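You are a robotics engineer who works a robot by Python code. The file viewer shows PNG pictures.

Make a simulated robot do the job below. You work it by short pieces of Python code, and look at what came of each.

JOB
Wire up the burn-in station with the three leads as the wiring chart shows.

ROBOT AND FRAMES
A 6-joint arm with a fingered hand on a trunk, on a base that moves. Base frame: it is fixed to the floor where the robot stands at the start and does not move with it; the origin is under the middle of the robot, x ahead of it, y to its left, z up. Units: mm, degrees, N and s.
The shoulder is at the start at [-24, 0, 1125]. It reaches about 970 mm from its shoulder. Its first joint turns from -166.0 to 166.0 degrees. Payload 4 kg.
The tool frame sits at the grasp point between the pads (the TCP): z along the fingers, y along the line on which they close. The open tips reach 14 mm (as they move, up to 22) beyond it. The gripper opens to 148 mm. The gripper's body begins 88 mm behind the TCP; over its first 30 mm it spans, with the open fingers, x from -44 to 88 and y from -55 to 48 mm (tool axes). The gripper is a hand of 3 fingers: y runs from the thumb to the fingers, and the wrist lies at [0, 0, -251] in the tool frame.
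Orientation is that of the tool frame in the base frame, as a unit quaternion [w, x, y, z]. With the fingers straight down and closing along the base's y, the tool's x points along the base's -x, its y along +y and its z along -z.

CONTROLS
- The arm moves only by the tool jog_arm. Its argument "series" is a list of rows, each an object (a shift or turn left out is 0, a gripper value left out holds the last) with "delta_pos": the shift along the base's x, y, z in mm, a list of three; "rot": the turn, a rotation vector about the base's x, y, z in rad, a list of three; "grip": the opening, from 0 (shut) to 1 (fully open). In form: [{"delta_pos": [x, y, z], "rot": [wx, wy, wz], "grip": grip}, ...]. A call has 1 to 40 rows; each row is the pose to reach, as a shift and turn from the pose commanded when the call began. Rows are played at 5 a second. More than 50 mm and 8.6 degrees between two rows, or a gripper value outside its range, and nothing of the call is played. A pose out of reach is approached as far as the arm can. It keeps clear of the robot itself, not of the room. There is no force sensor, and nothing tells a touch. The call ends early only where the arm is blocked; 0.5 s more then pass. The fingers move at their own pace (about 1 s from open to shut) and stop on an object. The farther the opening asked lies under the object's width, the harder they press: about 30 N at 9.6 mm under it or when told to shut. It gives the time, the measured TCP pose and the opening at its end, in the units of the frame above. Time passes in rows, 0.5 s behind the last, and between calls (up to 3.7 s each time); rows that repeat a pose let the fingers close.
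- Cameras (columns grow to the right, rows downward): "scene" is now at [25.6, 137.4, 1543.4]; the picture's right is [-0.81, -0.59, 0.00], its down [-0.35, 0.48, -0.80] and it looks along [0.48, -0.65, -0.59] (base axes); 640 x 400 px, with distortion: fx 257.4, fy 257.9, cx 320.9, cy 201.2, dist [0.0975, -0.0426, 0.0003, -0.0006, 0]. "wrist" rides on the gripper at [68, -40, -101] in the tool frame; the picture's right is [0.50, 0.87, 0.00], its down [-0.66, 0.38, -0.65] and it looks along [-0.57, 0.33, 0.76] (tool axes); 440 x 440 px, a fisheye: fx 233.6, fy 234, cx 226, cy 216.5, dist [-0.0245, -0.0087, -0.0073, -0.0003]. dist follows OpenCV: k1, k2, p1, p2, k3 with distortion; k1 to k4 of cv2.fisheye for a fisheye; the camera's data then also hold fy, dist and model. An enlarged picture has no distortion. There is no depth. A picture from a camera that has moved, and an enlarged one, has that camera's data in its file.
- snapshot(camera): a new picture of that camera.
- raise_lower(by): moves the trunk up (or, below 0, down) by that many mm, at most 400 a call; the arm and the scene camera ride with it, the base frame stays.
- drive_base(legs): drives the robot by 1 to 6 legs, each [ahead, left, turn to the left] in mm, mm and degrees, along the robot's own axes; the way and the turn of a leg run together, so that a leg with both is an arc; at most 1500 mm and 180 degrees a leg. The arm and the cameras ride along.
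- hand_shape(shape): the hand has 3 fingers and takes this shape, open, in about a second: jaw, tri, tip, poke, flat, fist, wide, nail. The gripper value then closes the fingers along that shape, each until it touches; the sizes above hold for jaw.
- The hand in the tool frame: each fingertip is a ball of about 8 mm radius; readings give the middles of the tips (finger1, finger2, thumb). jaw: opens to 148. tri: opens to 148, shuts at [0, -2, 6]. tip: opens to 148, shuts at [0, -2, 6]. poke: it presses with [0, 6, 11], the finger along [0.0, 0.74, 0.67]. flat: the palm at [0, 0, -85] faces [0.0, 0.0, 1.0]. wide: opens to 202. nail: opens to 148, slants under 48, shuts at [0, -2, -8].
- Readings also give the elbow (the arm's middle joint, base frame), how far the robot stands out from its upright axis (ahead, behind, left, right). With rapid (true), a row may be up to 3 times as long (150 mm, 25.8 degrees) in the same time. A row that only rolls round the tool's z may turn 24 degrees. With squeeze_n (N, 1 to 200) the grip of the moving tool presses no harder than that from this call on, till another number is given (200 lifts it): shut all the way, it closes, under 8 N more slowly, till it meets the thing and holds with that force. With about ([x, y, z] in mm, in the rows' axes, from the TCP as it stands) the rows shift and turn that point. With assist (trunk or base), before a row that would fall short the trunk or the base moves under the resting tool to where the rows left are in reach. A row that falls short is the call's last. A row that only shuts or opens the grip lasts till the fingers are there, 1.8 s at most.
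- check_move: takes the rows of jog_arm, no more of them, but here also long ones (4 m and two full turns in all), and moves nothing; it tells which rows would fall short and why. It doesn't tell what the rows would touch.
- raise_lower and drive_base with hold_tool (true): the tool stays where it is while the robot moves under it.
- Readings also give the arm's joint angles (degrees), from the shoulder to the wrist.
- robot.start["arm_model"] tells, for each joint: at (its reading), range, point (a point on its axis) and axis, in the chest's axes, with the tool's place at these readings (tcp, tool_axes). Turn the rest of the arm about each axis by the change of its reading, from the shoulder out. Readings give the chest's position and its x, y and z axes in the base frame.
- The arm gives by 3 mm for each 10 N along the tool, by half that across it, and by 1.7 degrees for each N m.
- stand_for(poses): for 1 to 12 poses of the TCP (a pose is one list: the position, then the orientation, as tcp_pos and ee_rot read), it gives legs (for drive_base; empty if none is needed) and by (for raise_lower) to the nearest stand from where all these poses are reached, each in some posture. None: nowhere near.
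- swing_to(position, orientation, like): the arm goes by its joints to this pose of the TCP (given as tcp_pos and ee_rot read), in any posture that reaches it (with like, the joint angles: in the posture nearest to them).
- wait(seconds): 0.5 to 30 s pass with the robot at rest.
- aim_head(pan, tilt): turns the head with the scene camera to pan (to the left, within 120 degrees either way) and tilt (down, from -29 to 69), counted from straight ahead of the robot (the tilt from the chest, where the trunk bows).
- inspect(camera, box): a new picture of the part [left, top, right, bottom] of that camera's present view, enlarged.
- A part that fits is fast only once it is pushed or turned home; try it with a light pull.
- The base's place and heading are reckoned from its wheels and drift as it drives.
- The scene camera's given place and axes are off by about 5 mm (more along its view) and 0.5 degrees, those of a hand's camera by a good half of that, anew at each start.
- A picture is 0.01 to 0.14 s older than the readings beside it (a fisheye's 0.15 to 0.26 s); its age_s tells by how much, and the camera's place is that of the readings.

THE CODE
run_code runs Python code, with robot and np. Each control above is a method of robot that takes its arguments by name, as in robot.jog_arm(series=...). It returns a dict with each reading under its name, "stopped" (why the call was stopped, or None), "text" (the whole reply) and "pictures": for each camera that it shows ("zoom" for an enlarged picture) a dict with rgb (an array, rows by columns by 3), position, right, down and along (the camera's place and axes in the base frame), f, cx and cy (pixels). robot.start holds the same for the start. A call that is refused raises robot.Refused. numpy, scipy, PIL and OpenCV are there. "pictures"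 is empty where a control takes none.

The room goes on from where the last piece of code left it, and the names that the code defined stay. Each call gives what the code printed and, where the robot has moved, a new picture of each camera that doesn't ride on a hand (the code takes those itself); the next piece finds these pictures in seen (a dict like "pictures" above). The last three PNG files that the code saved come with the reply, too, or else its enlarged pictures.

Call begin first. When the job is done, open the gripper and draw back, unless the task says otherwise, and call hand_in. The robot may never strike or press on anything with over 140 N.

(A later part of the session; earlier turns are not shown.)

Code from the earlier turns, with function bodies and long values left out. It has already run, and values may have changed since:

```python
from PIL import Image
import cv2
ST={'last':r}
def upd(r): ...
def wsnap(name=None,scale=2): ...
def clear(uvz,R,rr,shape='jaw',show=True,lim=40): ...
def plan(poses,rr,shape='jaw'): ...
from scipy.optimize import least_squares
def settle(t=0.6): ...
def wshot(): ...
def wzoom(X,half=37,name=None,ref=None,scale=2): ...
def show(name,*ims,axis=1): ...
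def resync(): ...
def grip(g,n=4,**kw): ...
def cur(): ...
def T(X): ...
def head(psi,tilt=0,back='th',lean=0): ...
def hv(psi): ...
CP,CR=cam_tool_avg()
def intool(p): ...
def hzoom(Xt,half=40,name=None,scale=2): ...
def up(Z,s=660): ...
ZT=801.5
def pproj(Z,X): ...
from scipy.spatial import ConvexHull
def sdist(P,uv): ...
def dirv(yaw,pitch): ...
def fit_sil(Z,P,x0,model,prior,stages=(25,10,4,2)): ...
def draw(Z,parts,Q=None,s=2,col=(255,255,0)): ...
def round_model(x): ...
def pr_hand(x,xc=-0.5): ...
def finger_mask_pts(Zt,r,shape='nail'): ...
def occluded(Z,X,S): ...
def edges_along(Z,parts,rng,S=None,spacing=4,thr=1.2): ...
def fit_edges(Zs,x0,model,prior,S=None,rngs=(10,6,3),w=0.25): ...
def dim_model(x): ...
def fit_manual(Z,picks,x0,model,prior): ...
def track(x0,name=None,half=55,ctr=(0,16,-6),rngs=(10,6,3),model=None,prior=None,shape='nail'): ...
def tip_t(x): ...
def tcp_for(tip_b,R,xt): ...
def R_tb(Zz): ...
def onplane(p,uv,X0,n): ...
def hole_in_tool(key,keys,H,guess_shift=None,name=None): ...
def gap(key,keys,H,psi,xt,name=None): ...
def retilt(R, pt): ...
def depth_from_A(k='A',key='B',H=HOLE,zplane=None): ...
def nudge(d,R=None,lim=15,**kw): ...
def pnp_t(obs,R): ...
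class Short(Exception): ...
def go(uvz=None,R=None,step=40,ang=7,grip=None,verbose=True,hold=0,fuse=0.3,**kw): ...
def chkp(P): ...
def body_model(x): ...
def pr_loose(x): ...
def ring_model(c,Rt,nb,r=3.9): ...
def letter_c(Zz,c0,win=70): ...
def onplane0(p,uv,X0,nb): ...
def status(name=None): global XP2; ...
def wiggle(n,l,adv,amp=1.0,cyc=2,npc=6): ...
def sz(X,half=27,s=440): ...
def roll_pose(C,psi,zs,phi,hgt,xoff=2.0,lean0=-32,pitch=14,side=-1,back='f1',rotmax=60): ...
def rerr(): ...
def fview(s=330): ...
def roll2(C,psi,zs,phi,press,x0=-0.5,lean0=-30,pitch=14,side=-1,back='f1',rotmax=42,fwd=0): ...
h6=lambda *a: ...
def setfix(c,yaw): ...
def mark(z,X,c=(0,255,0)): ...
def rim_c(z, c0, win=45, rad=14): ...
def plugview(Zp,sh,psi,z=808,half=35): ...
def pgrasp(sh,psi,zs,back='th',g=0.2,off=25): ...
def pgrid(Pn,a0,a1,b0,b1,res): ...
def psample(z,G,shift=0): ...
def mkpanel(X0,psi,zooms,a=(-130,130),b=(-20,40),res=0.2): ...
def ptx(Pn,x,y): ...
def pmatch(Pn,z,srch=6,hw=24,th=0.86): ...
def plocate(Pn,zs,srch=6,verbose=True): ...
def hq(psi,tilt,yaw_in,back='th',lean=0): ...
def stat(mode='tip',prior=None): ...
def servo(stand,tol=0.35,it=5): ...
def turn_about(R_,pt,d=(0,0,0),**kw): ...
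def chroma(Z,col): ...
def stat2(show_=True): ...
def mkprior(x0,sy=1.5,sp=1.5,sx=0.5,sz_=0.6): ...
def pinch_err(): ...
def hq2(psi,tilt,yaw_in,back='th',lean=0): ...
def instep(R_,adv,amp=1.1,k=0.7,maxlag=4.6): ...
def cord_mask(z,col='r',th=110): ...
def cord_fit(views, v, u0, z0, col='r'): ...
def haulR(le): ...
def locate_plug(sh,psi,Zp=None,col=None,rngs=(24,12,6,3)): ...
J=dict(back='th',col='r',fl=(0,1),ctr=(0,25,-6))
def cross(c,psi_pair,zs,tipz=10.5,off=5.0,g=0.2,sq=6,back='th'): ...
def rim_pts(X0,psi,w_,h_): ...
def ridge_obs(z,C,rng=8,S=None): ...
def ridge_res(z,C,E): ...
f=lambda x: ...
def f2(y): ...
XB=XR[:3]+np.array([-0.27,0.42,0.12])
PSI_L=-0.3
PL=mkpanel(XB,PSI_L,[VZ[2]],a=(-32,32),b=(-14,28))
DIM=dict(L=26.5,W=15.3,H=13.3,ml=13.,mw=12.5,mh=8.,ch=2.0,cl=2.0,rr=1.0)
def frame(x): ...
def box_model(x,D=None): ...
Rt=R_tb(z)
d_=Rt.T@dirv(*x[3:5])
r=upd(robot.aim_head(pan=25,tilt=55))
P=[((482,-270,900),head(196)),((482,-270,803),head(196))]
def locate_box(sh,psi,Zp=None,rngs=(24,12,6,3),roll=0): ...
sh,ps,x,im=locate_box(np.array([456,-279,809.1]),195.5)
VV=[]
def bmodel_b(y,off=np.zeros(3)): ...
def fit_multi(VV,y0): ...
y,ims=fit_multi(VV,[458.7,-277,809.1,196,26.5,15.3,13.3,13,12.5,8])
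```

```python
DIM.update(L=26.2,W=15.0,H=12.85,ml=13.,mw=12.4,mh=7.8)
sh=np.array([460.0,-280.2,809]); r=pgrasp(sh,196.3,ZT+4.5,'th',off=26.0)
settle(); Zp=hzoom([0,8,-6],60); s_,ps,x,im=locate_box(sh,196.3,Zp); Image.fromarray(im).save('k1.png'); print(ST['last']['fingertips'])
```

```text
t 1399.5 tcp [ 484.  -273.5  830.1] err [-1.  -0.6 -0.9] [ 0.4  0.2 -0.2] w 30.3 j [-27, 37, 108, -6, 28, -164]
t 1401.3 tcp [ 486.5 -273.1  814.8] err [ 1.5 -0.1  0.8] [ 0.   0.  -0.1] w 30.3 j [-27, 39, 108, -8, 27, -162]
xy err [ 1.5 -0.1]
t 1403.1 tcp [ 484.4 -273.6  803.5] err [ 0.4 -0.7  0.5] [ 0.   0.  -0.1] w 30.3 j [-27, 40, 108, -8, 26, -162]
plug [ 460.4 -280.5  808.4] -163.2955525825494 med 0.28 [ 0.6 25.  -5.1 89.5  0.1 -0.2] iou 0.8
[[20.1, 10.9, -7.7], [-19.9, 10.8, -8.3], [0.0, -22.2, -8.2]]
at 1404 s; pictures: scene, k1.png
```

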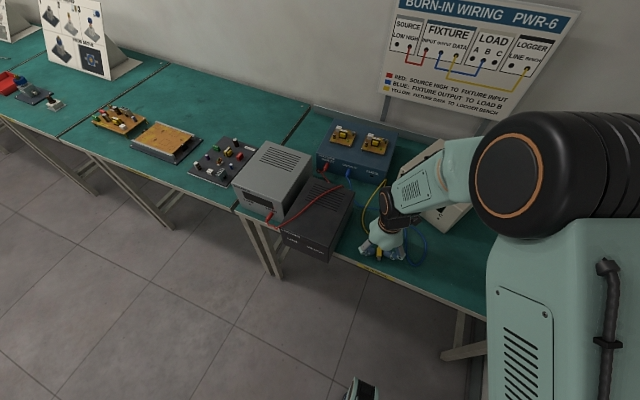

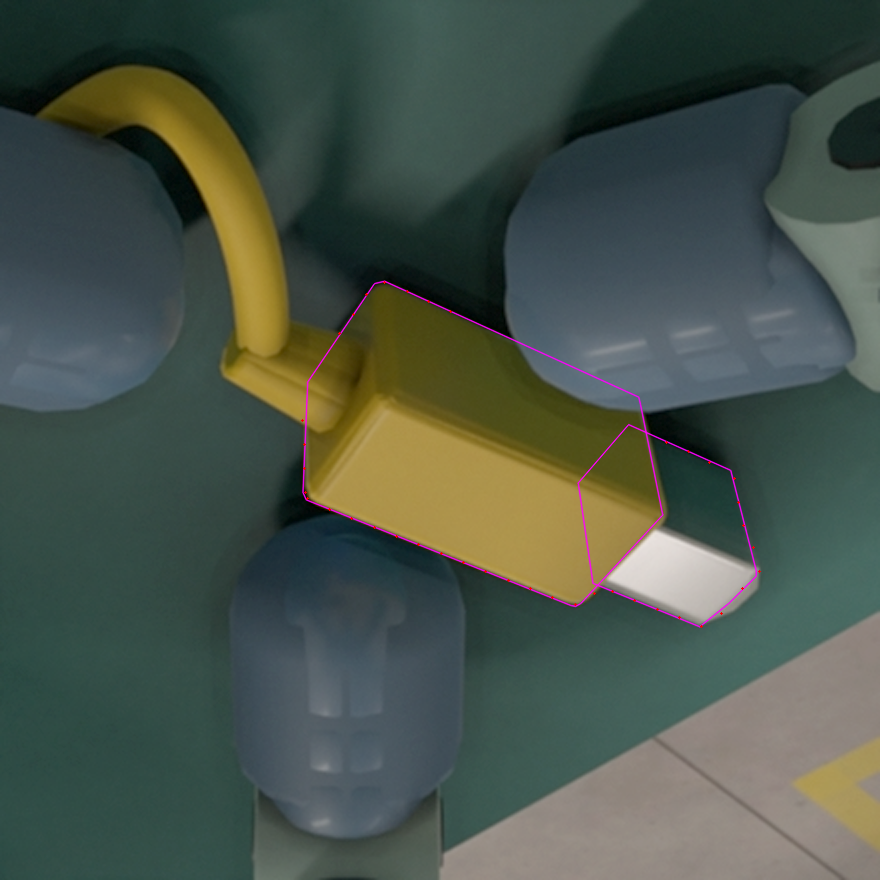

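```python
nudge([0,0,-1.8]); ims=[]
for g,n_,kw in ((0.11,4,dict(squeeze_n=8)),(0.055,4,{}),(0,3,{})):
    grip(g,n_,**kw); settle(); Zp=hzoom([0,8,-6],60); ims.append(Zp['rgb'])
show('k1.png',*ims)
```

```text
t 1404.4 tcp [ 483.8 -274.4  802.7] err [-0.3 -1.5  1.5] [ 0.   0.  -0.1] w 30.3 j [-27, 40, 108, -8, 25, -162]
w 15.6 [[13.4, 7.3, -7.9], [-13.9, 8.0, -8.2], [0.1, -16.2, -7.9]] tcp [ 483.8 -274.4  802.7]
w 14.8 [[12.6, 6.8, -9.3], [-13.3, 5.8, -8.5], [-0.3, -12.9, -9.7]] tcp [ 483.8 -274.4  802.8]
w 14.8 [[12.6, 6.8, -9.3], [-13.3, 5.8, -8.5], [-0.3, -12.9, -9.7]] tcp [ 483.7 -274.4  802.8]
at 1410 s; pictures: scene, k1.png
```

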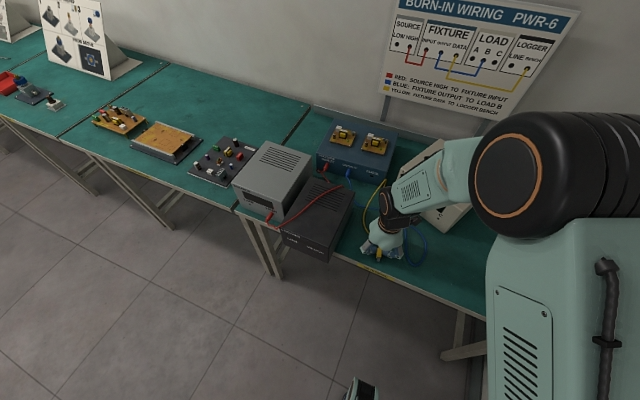

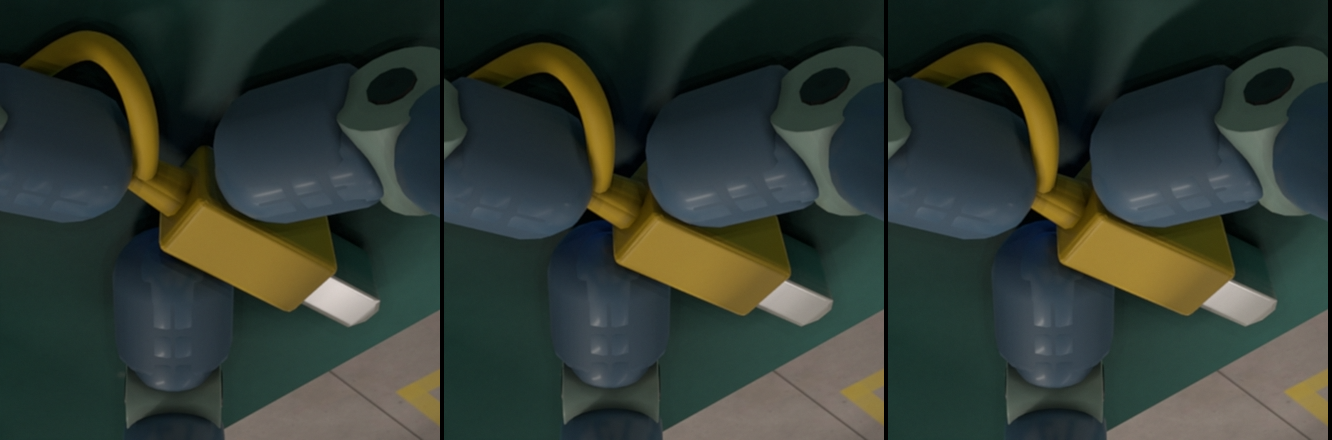

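```python
def btrack(x0,half=60,ctr=(0,16,-6),rngs=(14,8,4,3),prior=None,col=None):
    r=settle(); Zw=hzoom(list(ctr),half); Zt=intool(Zw); Sf=finger_mask_pts(Zt,r,'nail'); ft=np.array(r['fingertips']); pc=(ft[0]+ft[1])/2
    def pr(x):
        d,ew,eh=frame(x); return [((pc-x[:3])@eh)/0.4,(x[2]-x0[2])/3,(x[3]-x0[3])/6,(x[4]-x0[4])/8,(x[5]-x0[5])/5]
    x,Es,dd,sd=fit_edges([Zt],x0,box_model,prior or pr,Sf,rngs=rngs)
    print('in hand',x.round(2).tolist(),'sd',sd.round(2).tolist(),'med',round(float(np.median(np.abs(dd))),2),'n',len(dd),'tips',ft.tolist())
    return x,Zw,draw(Zt,box_model(x),Es[0][:,:2],col=(255,0,255))
nudge([0,0,14],step=4); go(cur()+[0,0,10],step=5,hold=1,fuse=0); grip(0,2,squeeze_n=10)
x,Zw,im=btrack(np.array([-0.5,29,-6.5,91,0,0.])); Image.fromarray(im).save('k1.png'); xin=x
```

```text
t 1411.1 tcp [ 484.1 -272.4  815.9] err [0.1 0.5 0.7] [-0.1 -0.1 -0.1] w 14.7 j [-27, 39, 108, -8, 27, -162]
t 1411.8 tcp [ 483.1 -272.4  825.6] err [-0.9  0.5  0.4] [-0.1 -0.1 -0.1] w 14.7 j [-27, 37, 108, -8, 28, -162]
w 12.4 [[14.0, 6.5, -9.4], [-13.3, 4.6, -8.7], [0.0, -10.7, -9.4]] tcp [ 483.2 -272.3  825.2]
in hand [-2.64, 30.12, -2.96, 96.34, 4.2, -2.2] sd [0.29, 0.25, 0.36, 0.44, 0.66, 1.31] med 0.61 n 64 tips [[13.4, 6.2, -8.2], [-13.3, 4.6, -8.7], [0.0, -10.7, -9.4]]
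at 1413 s; pictures: scene, k1.png
```

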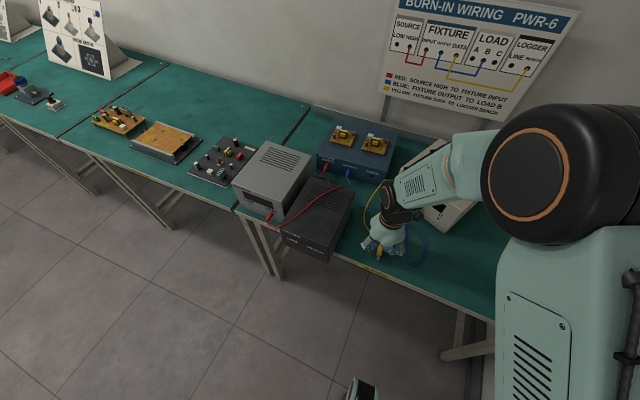

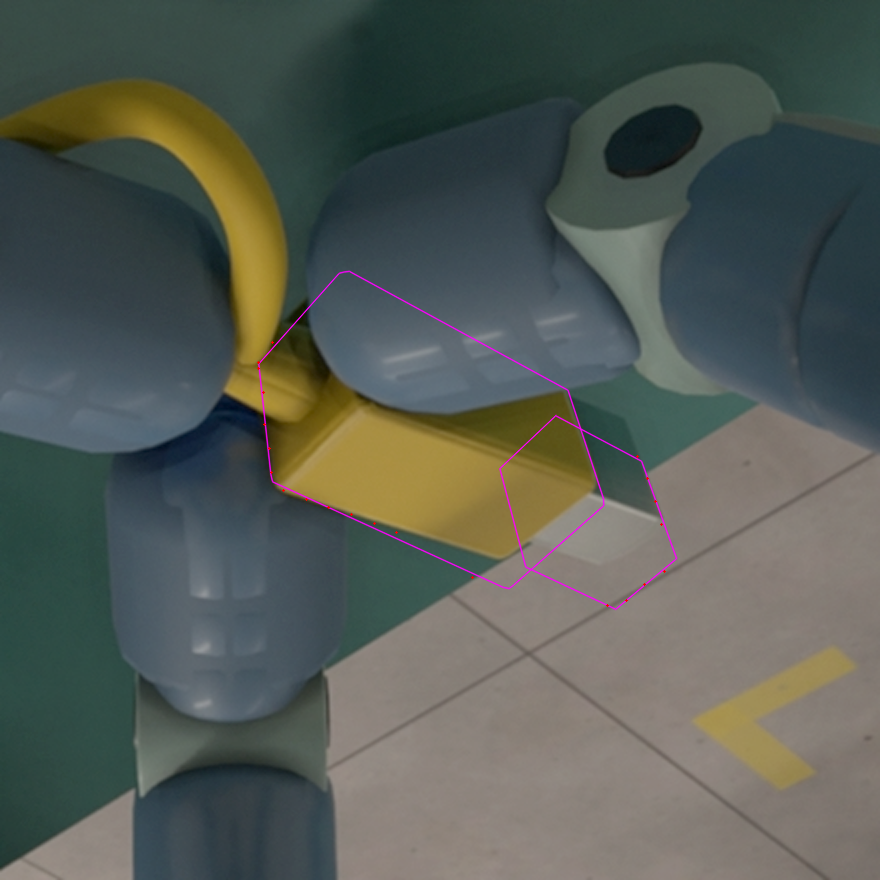

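```python
def corner(x,s_,a,b,part=0):
    d,ew,eh=frame(x); w_,h_=(DIM['W']-0.8,DIM['H']-0.8) if part==0 else (DIM['mw'],DIM['mh'])
    return np.array(x[:3])+d*s_+a*ew*w_/2+b*eh*h_/2
print(frame([0,0,0,90,0,0]))
def manual(Zt,x0,obs,sc=2):
    f=lambda x:np.r_[np.concatenate([pproj(Zt,corner(x,*c)[None])[0]-np.array(uv)/sc for c,uv in obs]),(x-x0)/np.array([1.5,3,3,10,15,8])]
    so=least_squares(f,x0); print(so.x.round(2).tolist(),np.abs(so.fun[:-6]).mean().round(2)); return so.x
Zt=intool(Zw)
x=manual(Zt,np.array([0,29,-3,92,12,0.]),[((-25.8,-1,-1),(276,485)),((-25.8,-1,1),(357,400)),((-0.4,-1,-1),(505,557)),((-0.4,-1,1),(595,490)),((-0.4,1,1),(570,392))])
x,Zw,im=btrack(x,rngs=(5,3)); Image.fromarray(im).save('k1.png'); xin=x
```

```text
(array([0., 1., 0.]), array([0., 0., 1.]), array([ 1., -0.,  0.]))
[-5.99, 33.71, 3.86, 92.16, 5.12, 4.06] 2.26
in hand [-3.97, 30.75, 1.83, 97.2, 8.42, -0.91] sd [0.31, 0.26, 0.45, 0.52, 0.92, 1.51] med 0.63 n 45 tips [[12.8, 6.1, -8.6], [-13.9, 3.4, -8.0], [0.2, -9.2, -11.1]]
at 1414 s; pictures: scene, k1.png
```

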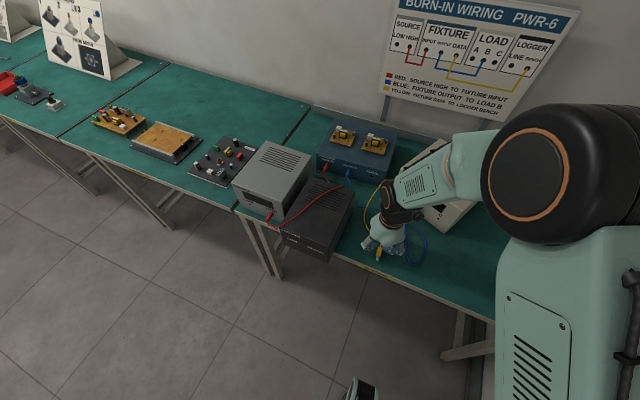

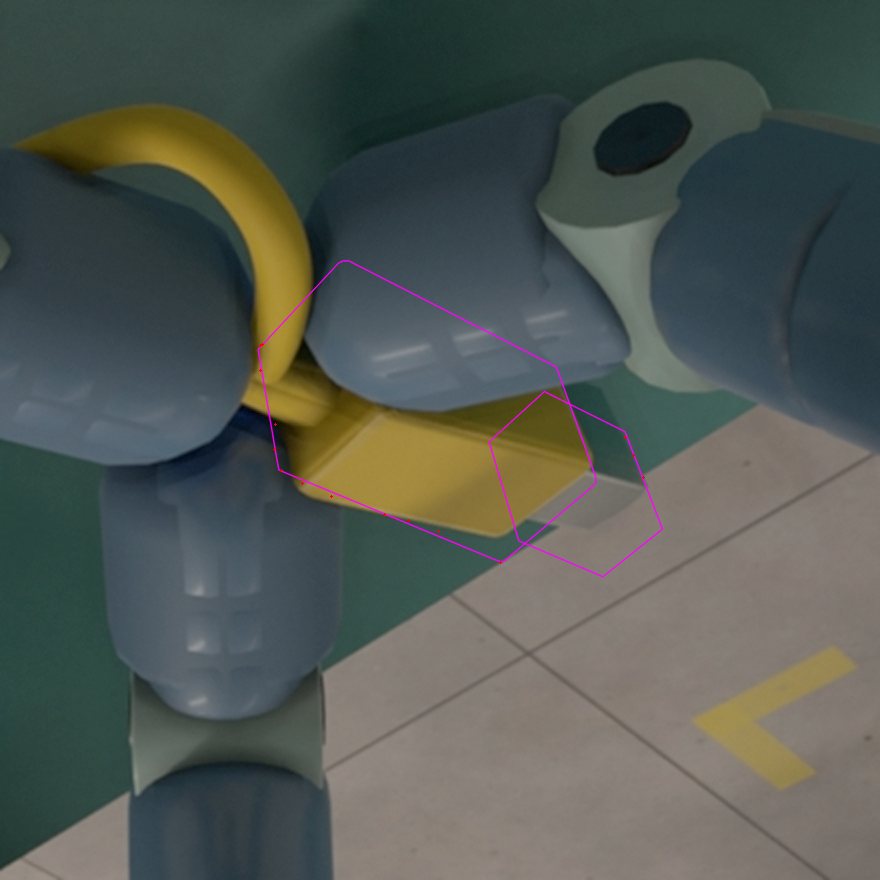

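```python
grip(0.05,3); ims=[hzoom([0,16,-6],60)['rgb']]
go(np.r_[cur()[:2],812],step=3,hold=1,fuse=0); go(np.r_[cur()[:2],802],step=2,hold=2,fuse=0); settle(); ims.append(hzoom([0,16,-6],60)['rgb'])
grip(0.12,3); grip(0.2,3); settle(); Zp=hzoom([0,16,-6],60); ims.append(Zp['rgb']); show('k1.png',*ims)
```

```text
w 7.0 [[13.1, 6.1, -6.8], [-12.1, 2.5, -7.4], [0.7, -10.3, -8.5]] tcp [ 483.1 -272.4  825.2]
t 1416.8 tcp [ 483.2 -273.8  813. ] err [-0.8 -0.9  1. ] [ 0.   0.  -0.1] w 7.3 j [-27, 39, 108, -8, 26, -162]
t 1418.4 tcp [ 483.9 -273.3  802.2] err [-0.2 -0.4  0.2] [ 0.   0.  -0.1] w 7.7 j [-27, 40, 108, -8, 25, -162]
w 18.7 [[14.7, 8.6, -7.6], [-14.0, 9.0, -7.7], [0.1, -17.1, -7.8]] tcp [ 483.9 -272.4  802.1]
w 29.2 [[20.1, 11.8, -7.8], [-19.5, 11.7, -7.7], [0.2, -23.1, -8.5]] tcp [ 483.9 -272.4  802.2]
at 1422 s; pictures: scene, k1.png
```

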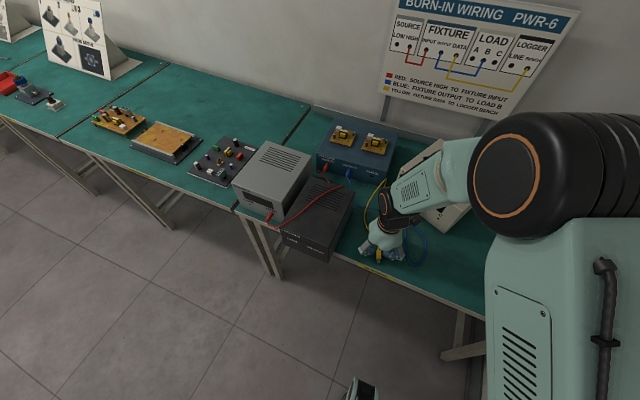

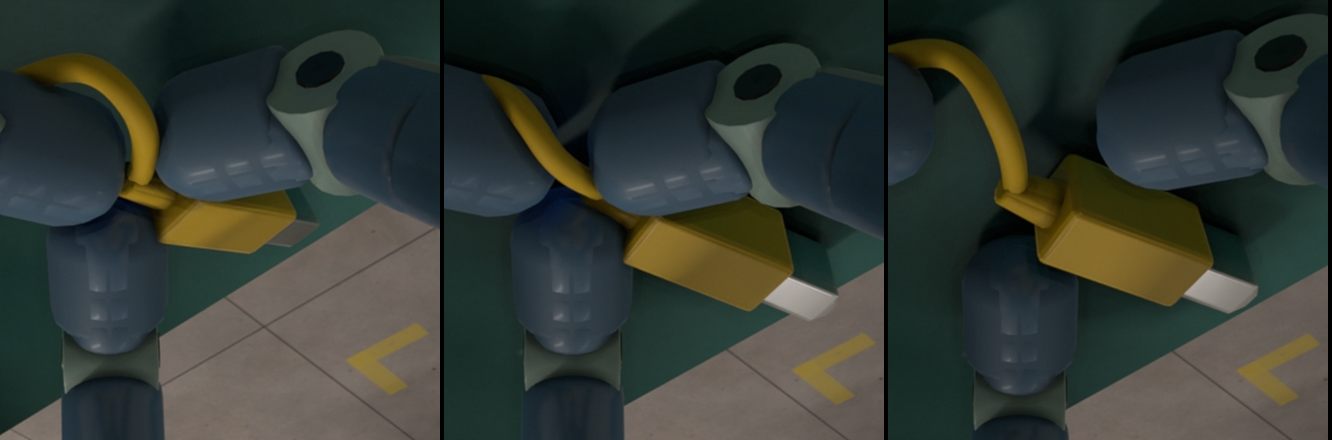

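```python
s_,ps,x,im=locate_box(np.array([459,-280.5,809.]),196.3,Zp)
Rt=R_tb(Zp); e=Rt.T@np.array([x[0]-0.0,x[1]-25.5,0]); print('shift',e,'yaw in hand',x[3])
nudge([e[0],e[1],0.],R=head(ps%360),step=1.5,ang=2); settle(); Zp=hzoom([0,12,-6],60); s_,ps,x,im=locate_box(s_,ps,Zp); ims=[cv2.resize(im,(440,440))]
grip(0.125,4,squeeze_n=10); grip(0.085,4); settle(); Zp=hzoom([0,12,-6],60); ims.append(Zp['rgb'])
x,Zw,im=btrack(np.array([0,28,x[2],90,0,0.])); ims.append(cv2.resize(im,(440,440))); show('k1.png',*ims)
```

```text
plug [ 451.7 -282.3  808.1] -161.18365470443348 med 0.39 [ 0.3 33.  -6.8 87.3  0.1 -0.2] iou 0.83
shift [-7.1 -2.3  0. ] yaw in hand 87.28000264102675
t 1423.7 tcp [ 477.2 -275.4  800.7] err [ 0.3 -0.2 -1.3] [-0.2 -0.2 -0.3] w 29.2 j [-27, 40, 109, -9, 24, -164]
plug [ 453.  -280.3  809.3] -162.91039260406595 med 0.43 [-1.7 25.5 -7.2 91.5 -0.4 -0.3] iou 0.81
w 18.9 [[14.9, 9.5, -8.6], [-15.3, 9.1, -8.0], [0.6, -16.2, -8.3]] tcp [ 477.4 -275.4  800.8]
w 13.1 [[13.9, 6.5, -8.5], [-12.7, 5.0, -8.8], [0.0, -12.1, -8.6]] tcp [ 477.5 -275.2  801. ]
in hand [-0.5, 29.97, -7.03, 92.85, 2.11, -0.46] sd [0.23, 0.21, 0.29, 0.39, 0.46, 0.94] med 0.13 n 105 tips [[14.5, 8.3, -7.8], [-13.3, 5.6, -7.9], [0.0, -13.8, -7.7]]
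at 1429 s; pictures: scene, k1.png
```

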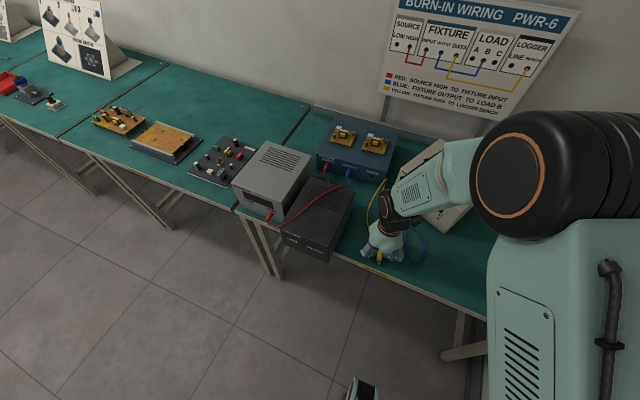

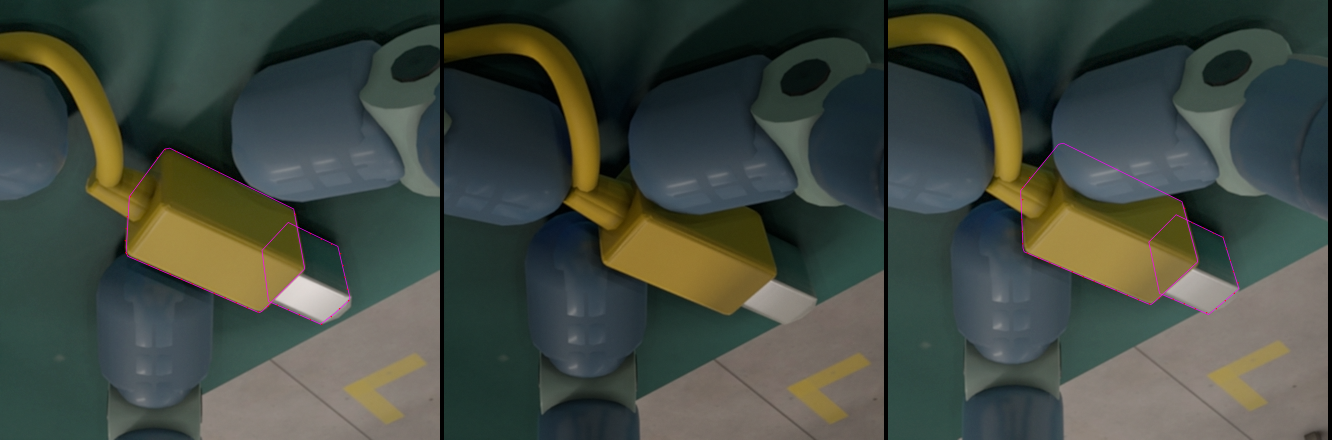

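```python
nudge([0,0,14],step=4); go(cur()+[0,0,12],step=5,hold=1,fuse=0); ims=[]
for i in range(3):
    x,Zw,im=btrack(x); ims.append(cv2.resize(im,(440,440))); settle(3)
show('k1.png',*ims)
```

```text
t 1430.1 tcp [ 476.5 -275.   815.4] err [-0.4  0.3 -0.6] [-0.  -0.1 -0.3] w 11.7 j [-27, 38, 110, -8, 26, -164]
t 1431.2 tcp [ 476.2 -274.7  827.8] err [-0.7  0.5 -0.2] [-0.  -0.1 -0.3] w 11.7 j [-27, 36, 110, -8, 27, -164]
in hand [-0.47, 30.06, -5.85, 92.09, 3.74, -2.96] sd [0.24, 0.21, 0.3, 0.4, 0.48, 0.95] med 0.61 n 104 tips [[14.5, 8.3, -7.8], [-13.3, 5.6, -7.9], [0.0, -13.8, -7.7]]
in hand [-0.44, 30.03, -5.85, 91.97, 3.9, -3.93] sd [0.26, 0.23, 0.33, 0.42, 0.51, 1.04] med 0.55 n 103 tips [[14.5, 8.3, -7.8], [-13.3, 5.6, -7.9], [0.0, -13.8, -7.7]]
in hand [-0.4, 29.98, -5.89, 91.99, 3.86, -3.87] sd [0.25, 0.22, 0.32, 0.42, 0.51, 1.06] med 0.54 n 103 tips [[14.5, 8.3, -7.8], [-13.3, 5.6, -7.9], [0.0, -13.8, -7.7]]
at 1442 s; pictures: scene, k1.png
```

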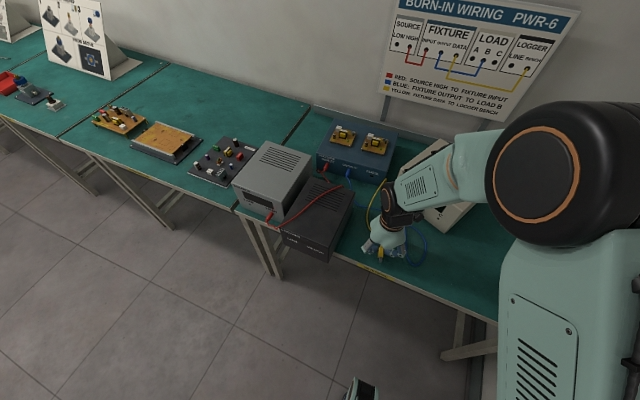

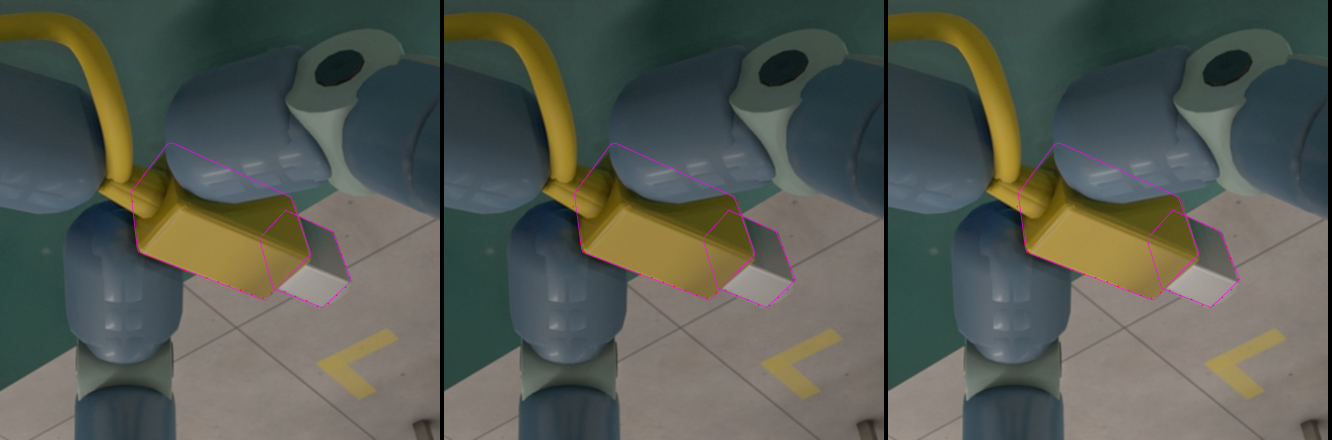

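```python
P=[((470,-268,860),head(170)),((450,-250,880),head(120)),((420,-240,890),head(70))]
plan(P,14,'nail'); ims=[]; ws=[]
for a,R_ in P:
    go(a,R_,step=10,ang=6,hold=1); x,Zw,im=btrack(x); ims.append(cv2.resize(im,(440,440))); ws.append(wsnap()['rgb'])
show('k1.png',*ims); show('k2.png',*ws)
```

```text
[ 470. -268.  860.] [ -28.3   32.3    0.   110.6   -7.2   30.5 -135.3] True
   clear {'table': (24.9, 'f2.2')}
[ 450. -250.  880.] [-31.7  29.3   0.  112.4  -7.6  32.  -81.8] True
   clear {}
[ 420. -240.  890.] [-34.9  26.5   0.  116.3  -8.5  31.2 -27.7] True
   clear {}
t 1443.5 tcp [ 471.5 -269.   860. ] err [ 1.5 -1.   0. ] [-0.1 -0.3  0.1] w 11.7 j [-28, 32, 111, -8, 30, -135]
in hand [-0.47, 30.07, -5.79, 92.36, 4.15, -2.87] sd [0.25, 0.22, 0.32, 0.42, 0.5, 0.91] med 0.39 n 101 tips [[14.5, 8.3, -7.8], [-13.3, 5.6, -7.9], [0.0, -13.8, -7.7]]
t 1446.3 tcp [ 450.4 -248.5  880.2] err [0.4 1.5 0.2] [-0.1 -0.   0.1] w 11.7 j [-32, 29, 112, -8, 32, -81]
in hand [-0.04, 30.11, -6.36, 91.92, 3.44, -0.25] sd [0.22, 0.2, 0.28, 0.41, 0.49, 0.88] med 0.23 n 103 tips [[14.5, 8.3, -7.8], [-13.3, 5.6, -7.9], [0.0, -13.8, -7.7]]
t 1449.0 tcp [ 419.4 -240.2  890.1] err [-0.6 -0.2  0.1] [ 0.1 -0.2  0.3] w 11.7 j [-35, 26, 117, -9, 31, -28]
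in hand [-0.02, 30.27, -6.14, 91.8, 3.43, -0.43] sd [0.25, 0.24, 0.32, 0.42, 0.51, 0.92] med 0.22 n 101 tips [[14.5, 8.3, -7.8], [-13.3, 5.6, -7.9], [0.0, -13.8, -7.7]]
at 1450 s; pictures: scene, k1.png, k2.png
```

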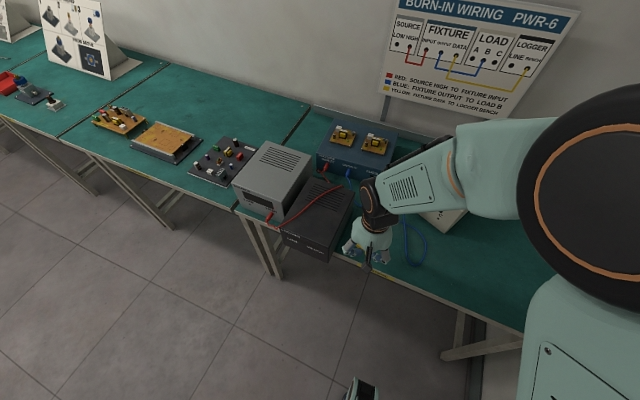

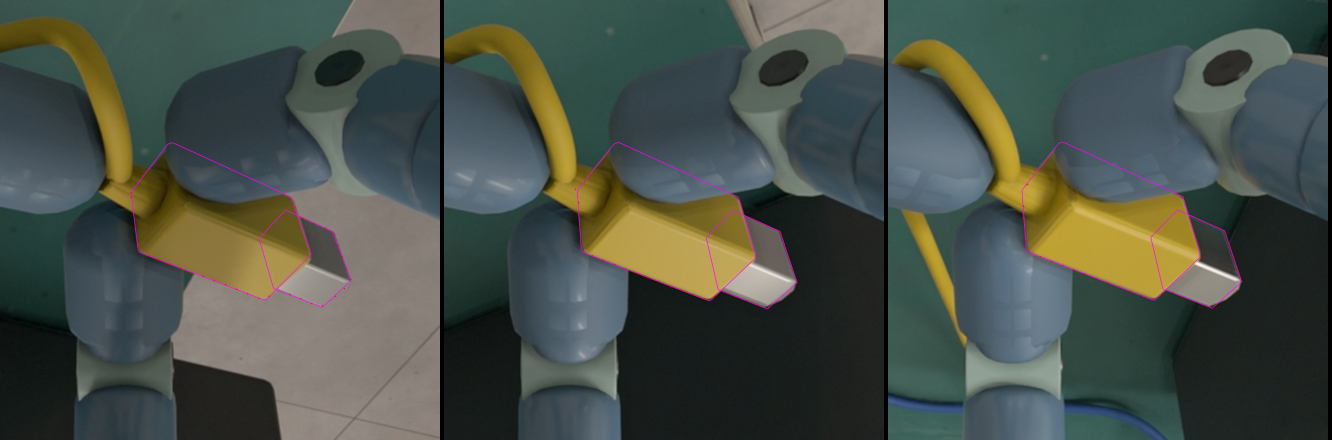

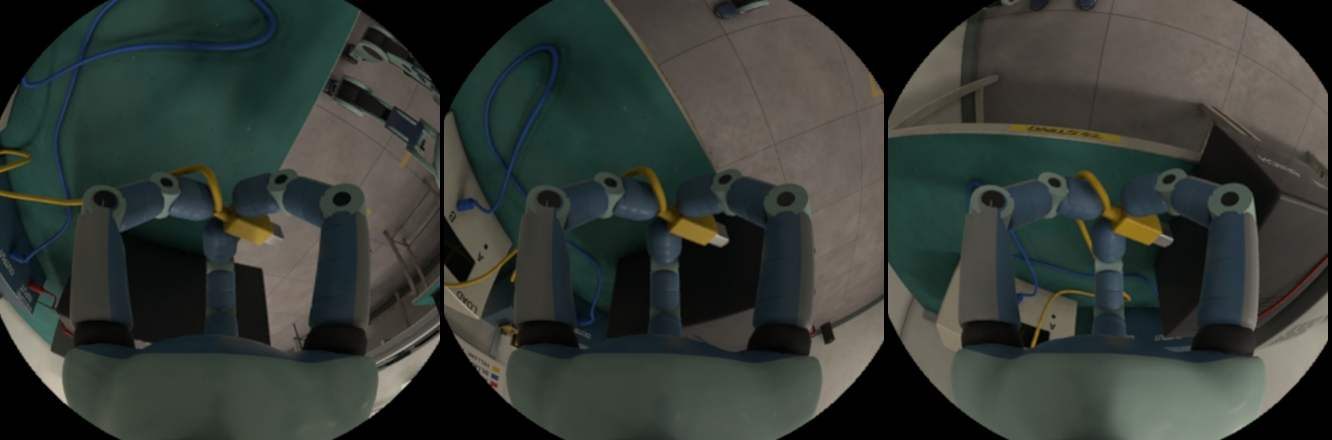

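```python
P=[((375,-230,895),hq2(30,0,90,'th',0)),((335,-200,900),hq2(5,0,90,'th',25)),((315,-160,885),hq2(0,0,90,'th',60)),((310,-125,860),hq2(0,0,90,'th',90)),((312,-106,846),hq2(0,0,90,'th',90)),((340,-104,846),hq2(0,12,90,'th',90))]
plan(P,14,'nail')
```

```text
[ 375. -230.  895.] [-39.7  23.4   0.  122.1 -10.2  28.9  18.7] True
   clear {'logger': (29.0, 'f1.1')}
[ 335. -200.  900.] [-33.   19.7   0.  135.2  70.5  18.9 -39.9] True
   clear {'logger': (28.1, 'f1.1')}
[ 315. -160.  885.] [-22.9  38.6   0.  142.1 118.   60.7 -99.6] True
   clear {'logger': (28.2, 'f1.1')}
[ 310. -125.  860.] [ -22.    65.9    0.   127.9  111.7   95.2 -110.5] True
   clear {'logger': (29.2, 'f1.1')}
[ 312. -106.  846.] [ -24.9   68.     0.   124.7  114.7   95.4 -109.2] True
   clear {'logger': (24.2, 'f1.0')}
[ 340. -104.  846.] [ -28.1   68.9    0.   127.   128.8  101.8 -109.8] True
   clear {'logger': (5.3, 'f1.0')}
at 1450 s; pictures: none, as the robot has not moved
```

```python
ims=[]; ws=[]
for i,(a,R_) in enumerate(P[:4]):
    go(a,R_,step=8,ang=3,hold=1)
    if i in (0,2,3):
        x,Zw,im=btrack(x); ims.append(cv2.resize(im,(440,440))); ws.append(wsnap()['rgb'])
show('k1.png',*ims); show('k2.png',*ws)
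```

```text
t 1453.0 tcp [ 374.1 -230.5  897.1] err [-0.9 -0.5  2.1] [ 0.2 -0.2 -0. ] w 11.7 j [-40, 23, 122, -10, 29, 19]
in hand [-0.28, 30.2, -5.95, 91.96, 3.66, -4.69] sd [0.26, 0.24, 0.34, 0.43, 0.53, 0.91] med 0.25 n 97 tips [[14.5, 8.3, -7.8], [-13.3, 5.6, -7.9], [0.0, -13.8, -7.7]]
t 1456.4 tcp [ 335.6 -198.9  899.7] err [ 0.6  1.1 -0.3] [-0.2  0.1  0. ] w 11.7 j [-33, 20, 135, 70, 19, -40]
t 1459.4 tcp [ 314.9 -160.2  885.4] err [-0.1 -0.2  0.4] [0.3 0.  0.2] w 11.7 j [-23, 39, 142, 118, 61, -100]
in hand [0.04, 29.97, -5.72, 91.88, 4.37, -1.38] sd [0.23, 0.21, 0.3, 0.42, 0.53, 0.87] med 0.24 n 104 tips [[14.5, 8.3, -7.8], [-13.3, 5.6, -7.9], [0.0, -13.8, -7.7]]
t 1462.6 tcp [ 309.5 -124.9  861.2] err [-0.5  0.1  1.2] [ 0.2 -0.   0.3] w 11.7 j [-22, 66, 128, 112, 95, -111]
in hand [-0.19, 30.13, -5.66, 92.16, 4.06, -0.78] sd [0.25, 0.24, 0.32, 0.42, 0.51, 0.94] med 0.36 n 97 tips [[14.5, 8.3, -7.8], [-13.3, 5.6, -7.9], [0.0, -13.8, -7.7]]
at 1463 s; pictures: scene, k1.png, k2.png
```

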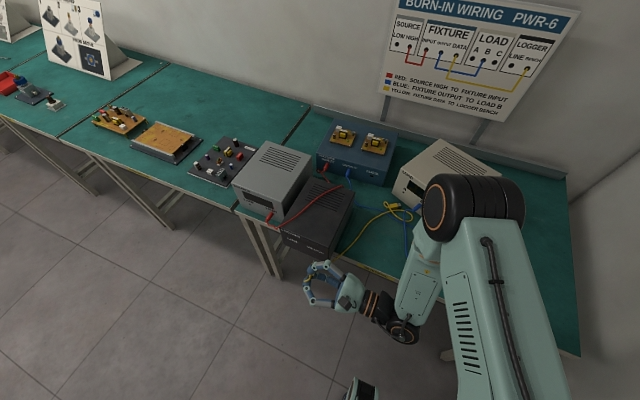

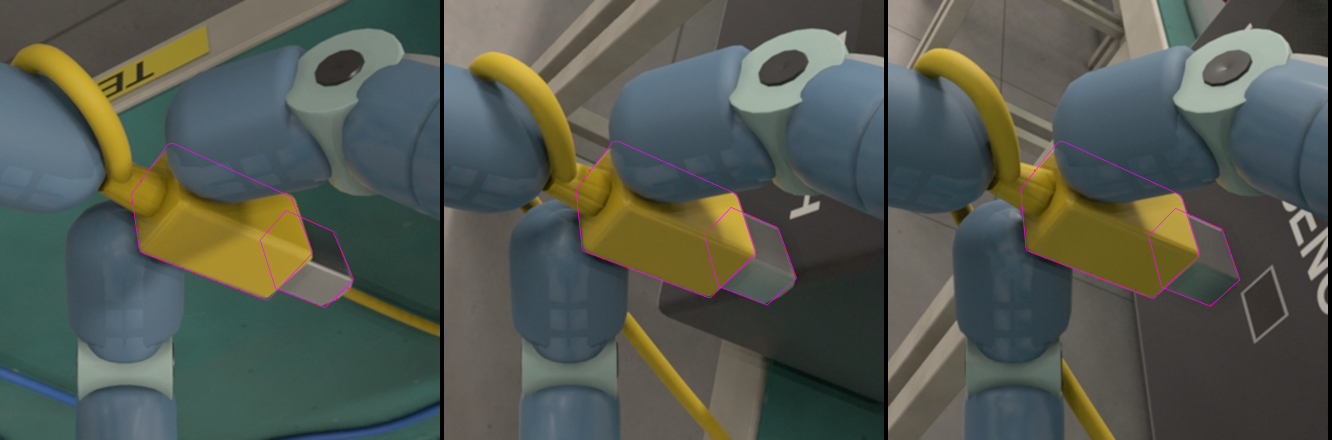

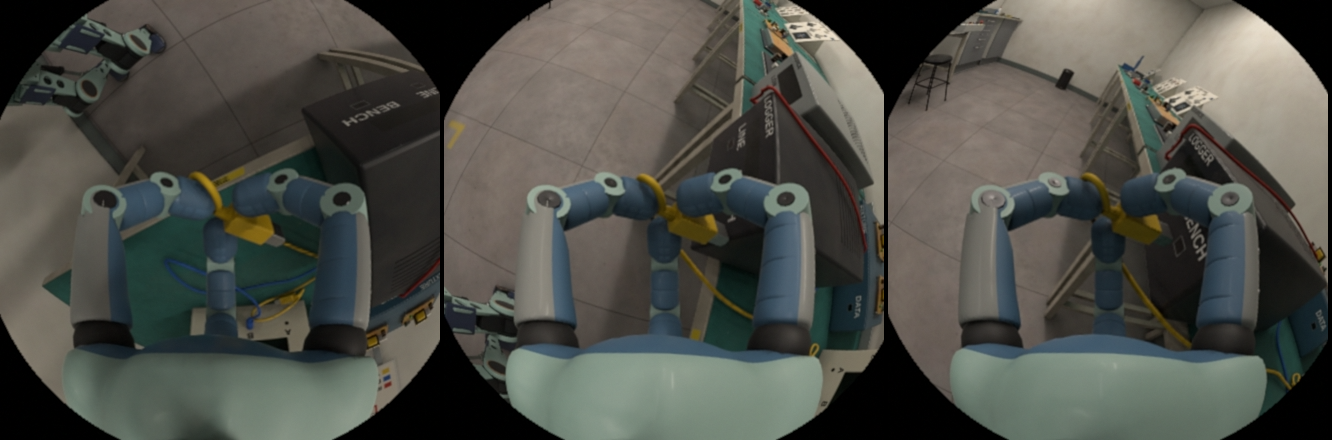

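```python
def bfit(Zt,x0,Sf,pr,rngs=(10,6,3),metal=True):
    if metal: return fit_edges([Zt],x0,box_model,pr,Sf,rngs=rngs)
    return fit_edges([chroma(Zt,'y')],x0,lambda x:box_model(x)[:1],pr,Sf,rngs=rngs)
def bstat(inside=False,srch=6,rngs=(12,6,3)):
    Pn=J['Pn']; n,l=Pn['n'],Pn['l']; r=settle(); Zw=hzoom(list(J['ctr']),60); Zt=intool(Zw); Sf=finger_mask_pts(Zt,r,'nail')
    w=wsnap(); zs=[Zw]+[wzoom(a,50,None,w) for a in J['aux']]
    try: Rt,t=plocate(Pn,zs,srch,verbose=J.get('vb',True))
    except AssertionError: print('   no panel features'); Rt=R_tb(Zw); t=CP-Rt@T(Zw['position'])+Rt@Pn['shift']
    Ht=Rt@J['hole']+t; ft=np.array(r['fingertips']); pc=(ft[0]+ft[1])/2; x0=J['x'].copy()
    def pr(x):
        d,ew,eh=frame(x); o=x[:3]; b=(pc-o); e=eh if abs(eh[0])>abs(ew[0]) else ew
        out=[(b@e)/0.7,(x[2]+(5.5-x[1])*d[2]/d[1]-J['pz'])/1.0,(x[3]-x0[3])/4,(x[4]-x0[4])/6,(x[5]-x0[5])/2]
        if inside: a=(Ht-o)-((Ht-o)@d)*d; out+=list(a/0.7)
        return out
    x,Es,dd,sd=bfit(Zt,x0,Sf,pr,rngs,metal=not inside); J['x']=x
    im=draw(Zt,box_model(x),Es[0][:,:2],col=(255,0,255)); d,ew,eh=frame(x); db=Rt.T@d; wb=Rt.T@ew; wb=wb*np.sign(wb@l)
    vt=Rt.T@(Ht-(x[:3]+d*DIM['ml'])); vs=Rt.T@(Ht-x[:3]); lag=cur()-T(r['tcp_pos'])
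    print('  hole-tip %.2f %.2f %.2f | hole-sh %.2f %.2f %.2f | pitch %.1f yaw %.1f roll %.1f | lag %.1f %.1f %.1f | x'%(vt@n,vt@l,vt[2],vs@n,vs@l,vs[2],np.degrees(np.arcsin(db[2])),np.degrees(np.arcsin(db@l)),np.degrees(np.arcsin(wb[2])),lag@n,lag@l,lag[2]),x.round(1).tolist(),'med %.2f'%np.median(np.abs(dd)),'tips',ft.tolist())
    uv=pproj(Zt,(rim_pts(J['hole'],Pn['psi'],13.7,9.9)@Rt.T+t)); cv2.polylines(im,[np.round(((uv+0.5)*2-0.5)*8).astype(np.int32)],True,(0,255,0),1,cv2.LINE_AA,3)
    J.update(vt=vt,vs=vs,Zw=Zw,im=im,Rt=Rt,Ht=Ht,lag=lag,db=db,wb=wb); return im
J=dict(back='th',col='y',ctr=(0,27,-8),Pn=PL,hole=XB.copy(),aux=[],x=x.copy(),pz=x[2]+(5.5-x[1])*np.tan(np.radians(x[4])))
print(J['pz']); im=bstat(srch=9); Image.fromarray(im).save('k1.png')
```

```text
-7.413881092408665
   panel: n=8 span -22..6 rms 0.10 shift [ 5.1 -2.9 -0.5]
  hole-tip 24.77 14.03 -14.29 | hole-sh 37.72 15.07 -14.79 | pitch -2.2 yaw 4.6 roll -0.6 | lag 0.3 -0.0 -0.7 | x [-0.2, 30.1, -5.7, 92.1, 4.1, -0.9] med 0.26 tips [[14.5, 8.3, -7.8], [-13.3, 5.6, -7.9], [0.0, -13.8, -7.7]]
at 1464 s; pictures: scene, k1.png
```

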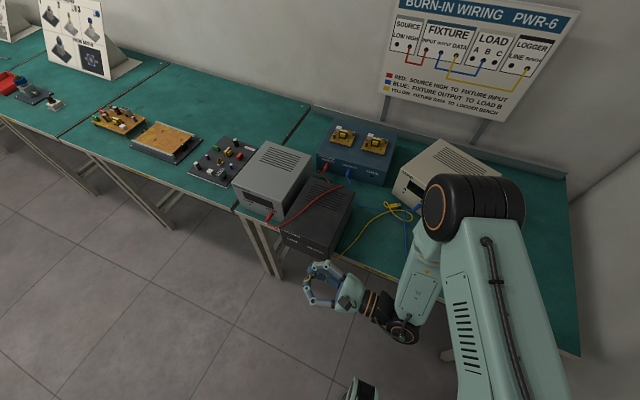

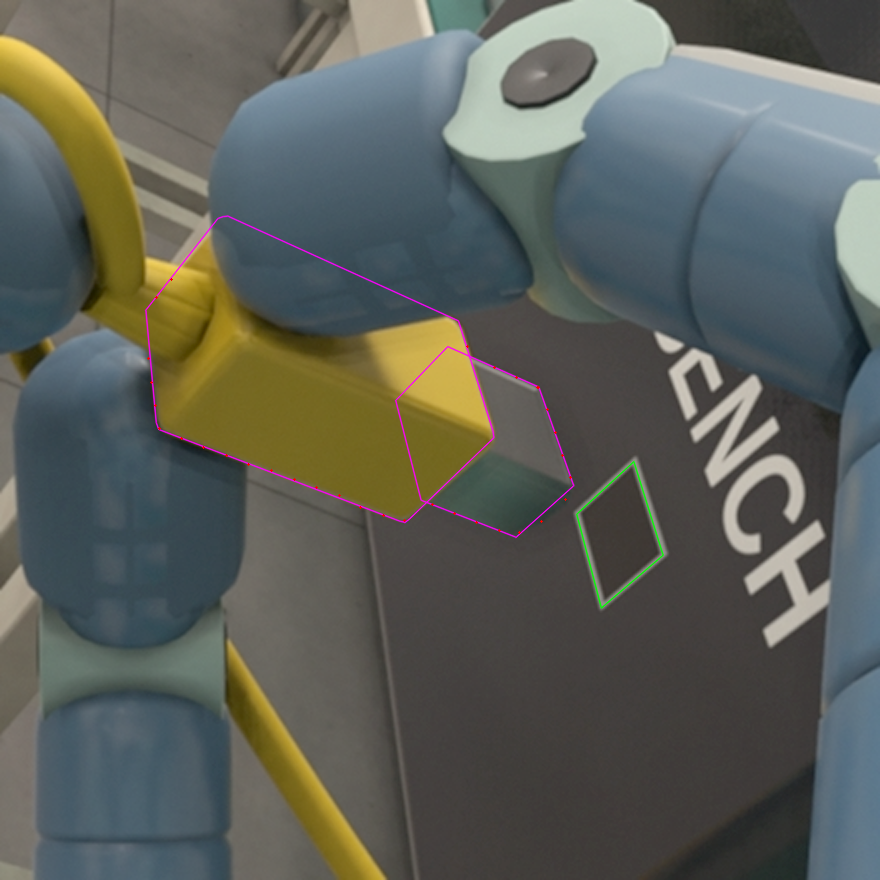

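```python
def bservo(stand,tol=0.3,it=5):
    n=J['Pn']['n']
    for i in range(it):
        im=bstat(); e=J['vt']-stand*n; en=e@n; et=e-en*n
        if np.linalg.norm(et)<tol and abs(en)<1: return im
        nudge(0.85*et+en*n*(1 if abs(en)>0.7 else 0),verbose=False)
    return bstat()
R_=hq2(PSI_L,4.5,92.1,'th',90); tipT=J['x'][:3]+frame(J['x'])[0]*13
a=retilt(R_,tipT)+J['vt']-10*PL['n']; print(a); clear(a-PL['shift'],R_,14,'nail'); go(a,R_,step=4,ang=2,hold=1,fuse=0)
J['vb']=True; bservo(8,0.6,2); im=bservo(2.0); Image.fromarray(im).save('k1.png'); clear(cur()-PL['shift'],ST['cR'],14,'nail')
```

```text
[ 325.2 -107.4  844.5]
{'logger': (18.0, 'f2.0')}
t 1465.7 tcp [ 324.6 -107.9  842.6] err [-0.7 -0.5 -1.9] [-0.3  0.1  0. ] w 11.7 j [-26, 69, 126, 120, 98, -112]
   panel: n=4 span -10..5 rms 0.19 shift [ 5.3 -0.7 -2.3]
  hole-tip 11.26 0.88 0.54 | hole-sh 24.26 0.83 0.48 | pitch -0.3 yaw -0.2 roll -1.2 | lag 0.6 0.7 1.9 | x [-0.2, 30.2, -5.7, 92.1, 4.3, -1.0] med 0.14 tips [[14.5, 8.3, -7.8], [-13.3, 5.6, -7.9], [0.0, -13.8, -7.7]]
   panel: n=5 span -16..5 rms 0.13 shift [ 6.3 -1.5 -1.1]
  hole-tip 7.57 0.39 -0.01 | hole-sh 20.57 0.30 -0.03 | pitch -0.1 yaw -0.4 roll -1.0 | lag 0.4 0.7 0.7 | x [-0.4, 30.3, -5.5, 91.9, 4.1, -0.8] med 0.18 tips [[14.5, 8.3, -7.8], [-13.3, 5.6, -7.9], [0.0, -13.8, -7.7]]
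   panel: n=5 span -16..5 rms 0.15 shift [ 6.2 -1.5 -1.2]
  hole-tip 7.86 0.60 -0.22 | hole-sh 20.86 0.54 -0.26 | pitch -0.2 yaw -0.3 roll -1.2 | lag 0.4 0.7 0.7 | x [-0.2, 30.1, -5.7, 92.1, 4.3, -1.0] med 0.15 tips [[14.5, 8.3, -7.8], [-13.3, 5.6, -7.9], [0.0, -13.8, -7.7]]
   panel: n=4 span -16..-5 rms 0.14 shift [ 5.9 -0.1 -0.5]
  hole-tip 2.32 0.31 -0.12 | hole-sh 15.32 0.20 -0.09 | pitch 0.1 yaw -0.5 roll -1.0 | lag 0.4 1.3 0.9 | x [-0.4, 30.3, -5.5, 91.9, 4.1, -0.8] med 0.09 tips [[14.5, 8.3, -7.8], [-13.3, 5.6, -7.9], [0.0, -13.8, -7.7]]
   panel: n=4 span -16..-5 rms 0.11 shift [ 5.8 -0.1 -0.6]
  hole-tip 2.54 0.58 -0.25 | hole-sh 15.54 0.44 -0.23 | pitch 0.1 yaw -0.6 roll -1.3 | lag 0.4 1.6 0.9 | x [-0.2, 30.1, -5.8, 91.9, 4.0, -1.1] med 0.18 tips [[14.5, 8.3, -7.8], [-13.3, 5.6, -7.9], [0.0, -13.8, -7.7]]
   panel: n=4 span -16..-5 rms 0.09 shift [ 5.9  0.1 -0.9]
  hole-tip 1.65 -1.27 0.13 | hole-sh 14.65 -1.31 0.06 | pitch -0.3 yaw -0.1 roll -1.2 | lag 0.1 0.1 -0.0 | x [-0.1, 30.0, -5.8, 92.2, 4.4, -1.0] med 0.20 tips [[14.5, 8.3, -7.8], [-13.3, 5.6, -7.9], [0.0, -13.8, -7.7]]
   panel: n=4 span -16..-5 rms 0.13 shift [ 6.8 -1.2 -1.6]
  hole-tip 1.55 -0.13 -0.02 | hole-sh 14.55 -0.16 -0.13 | pitch -0.5 yaw -0.1 roll -1.2 | lag -0.6 0.2 1.0 | x [-0.2, 30.1, -5.7, 92.2, 4.4, -0.9] med 0.20 tips [[14.5, 8.3, -7.8], [-13.3, 5.6, -7.9], [0.0, -13.8, -7.7]]
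{'logger': (10.6, 'f2.0')}
at 1473 s; pictures: scene, k1.png
```

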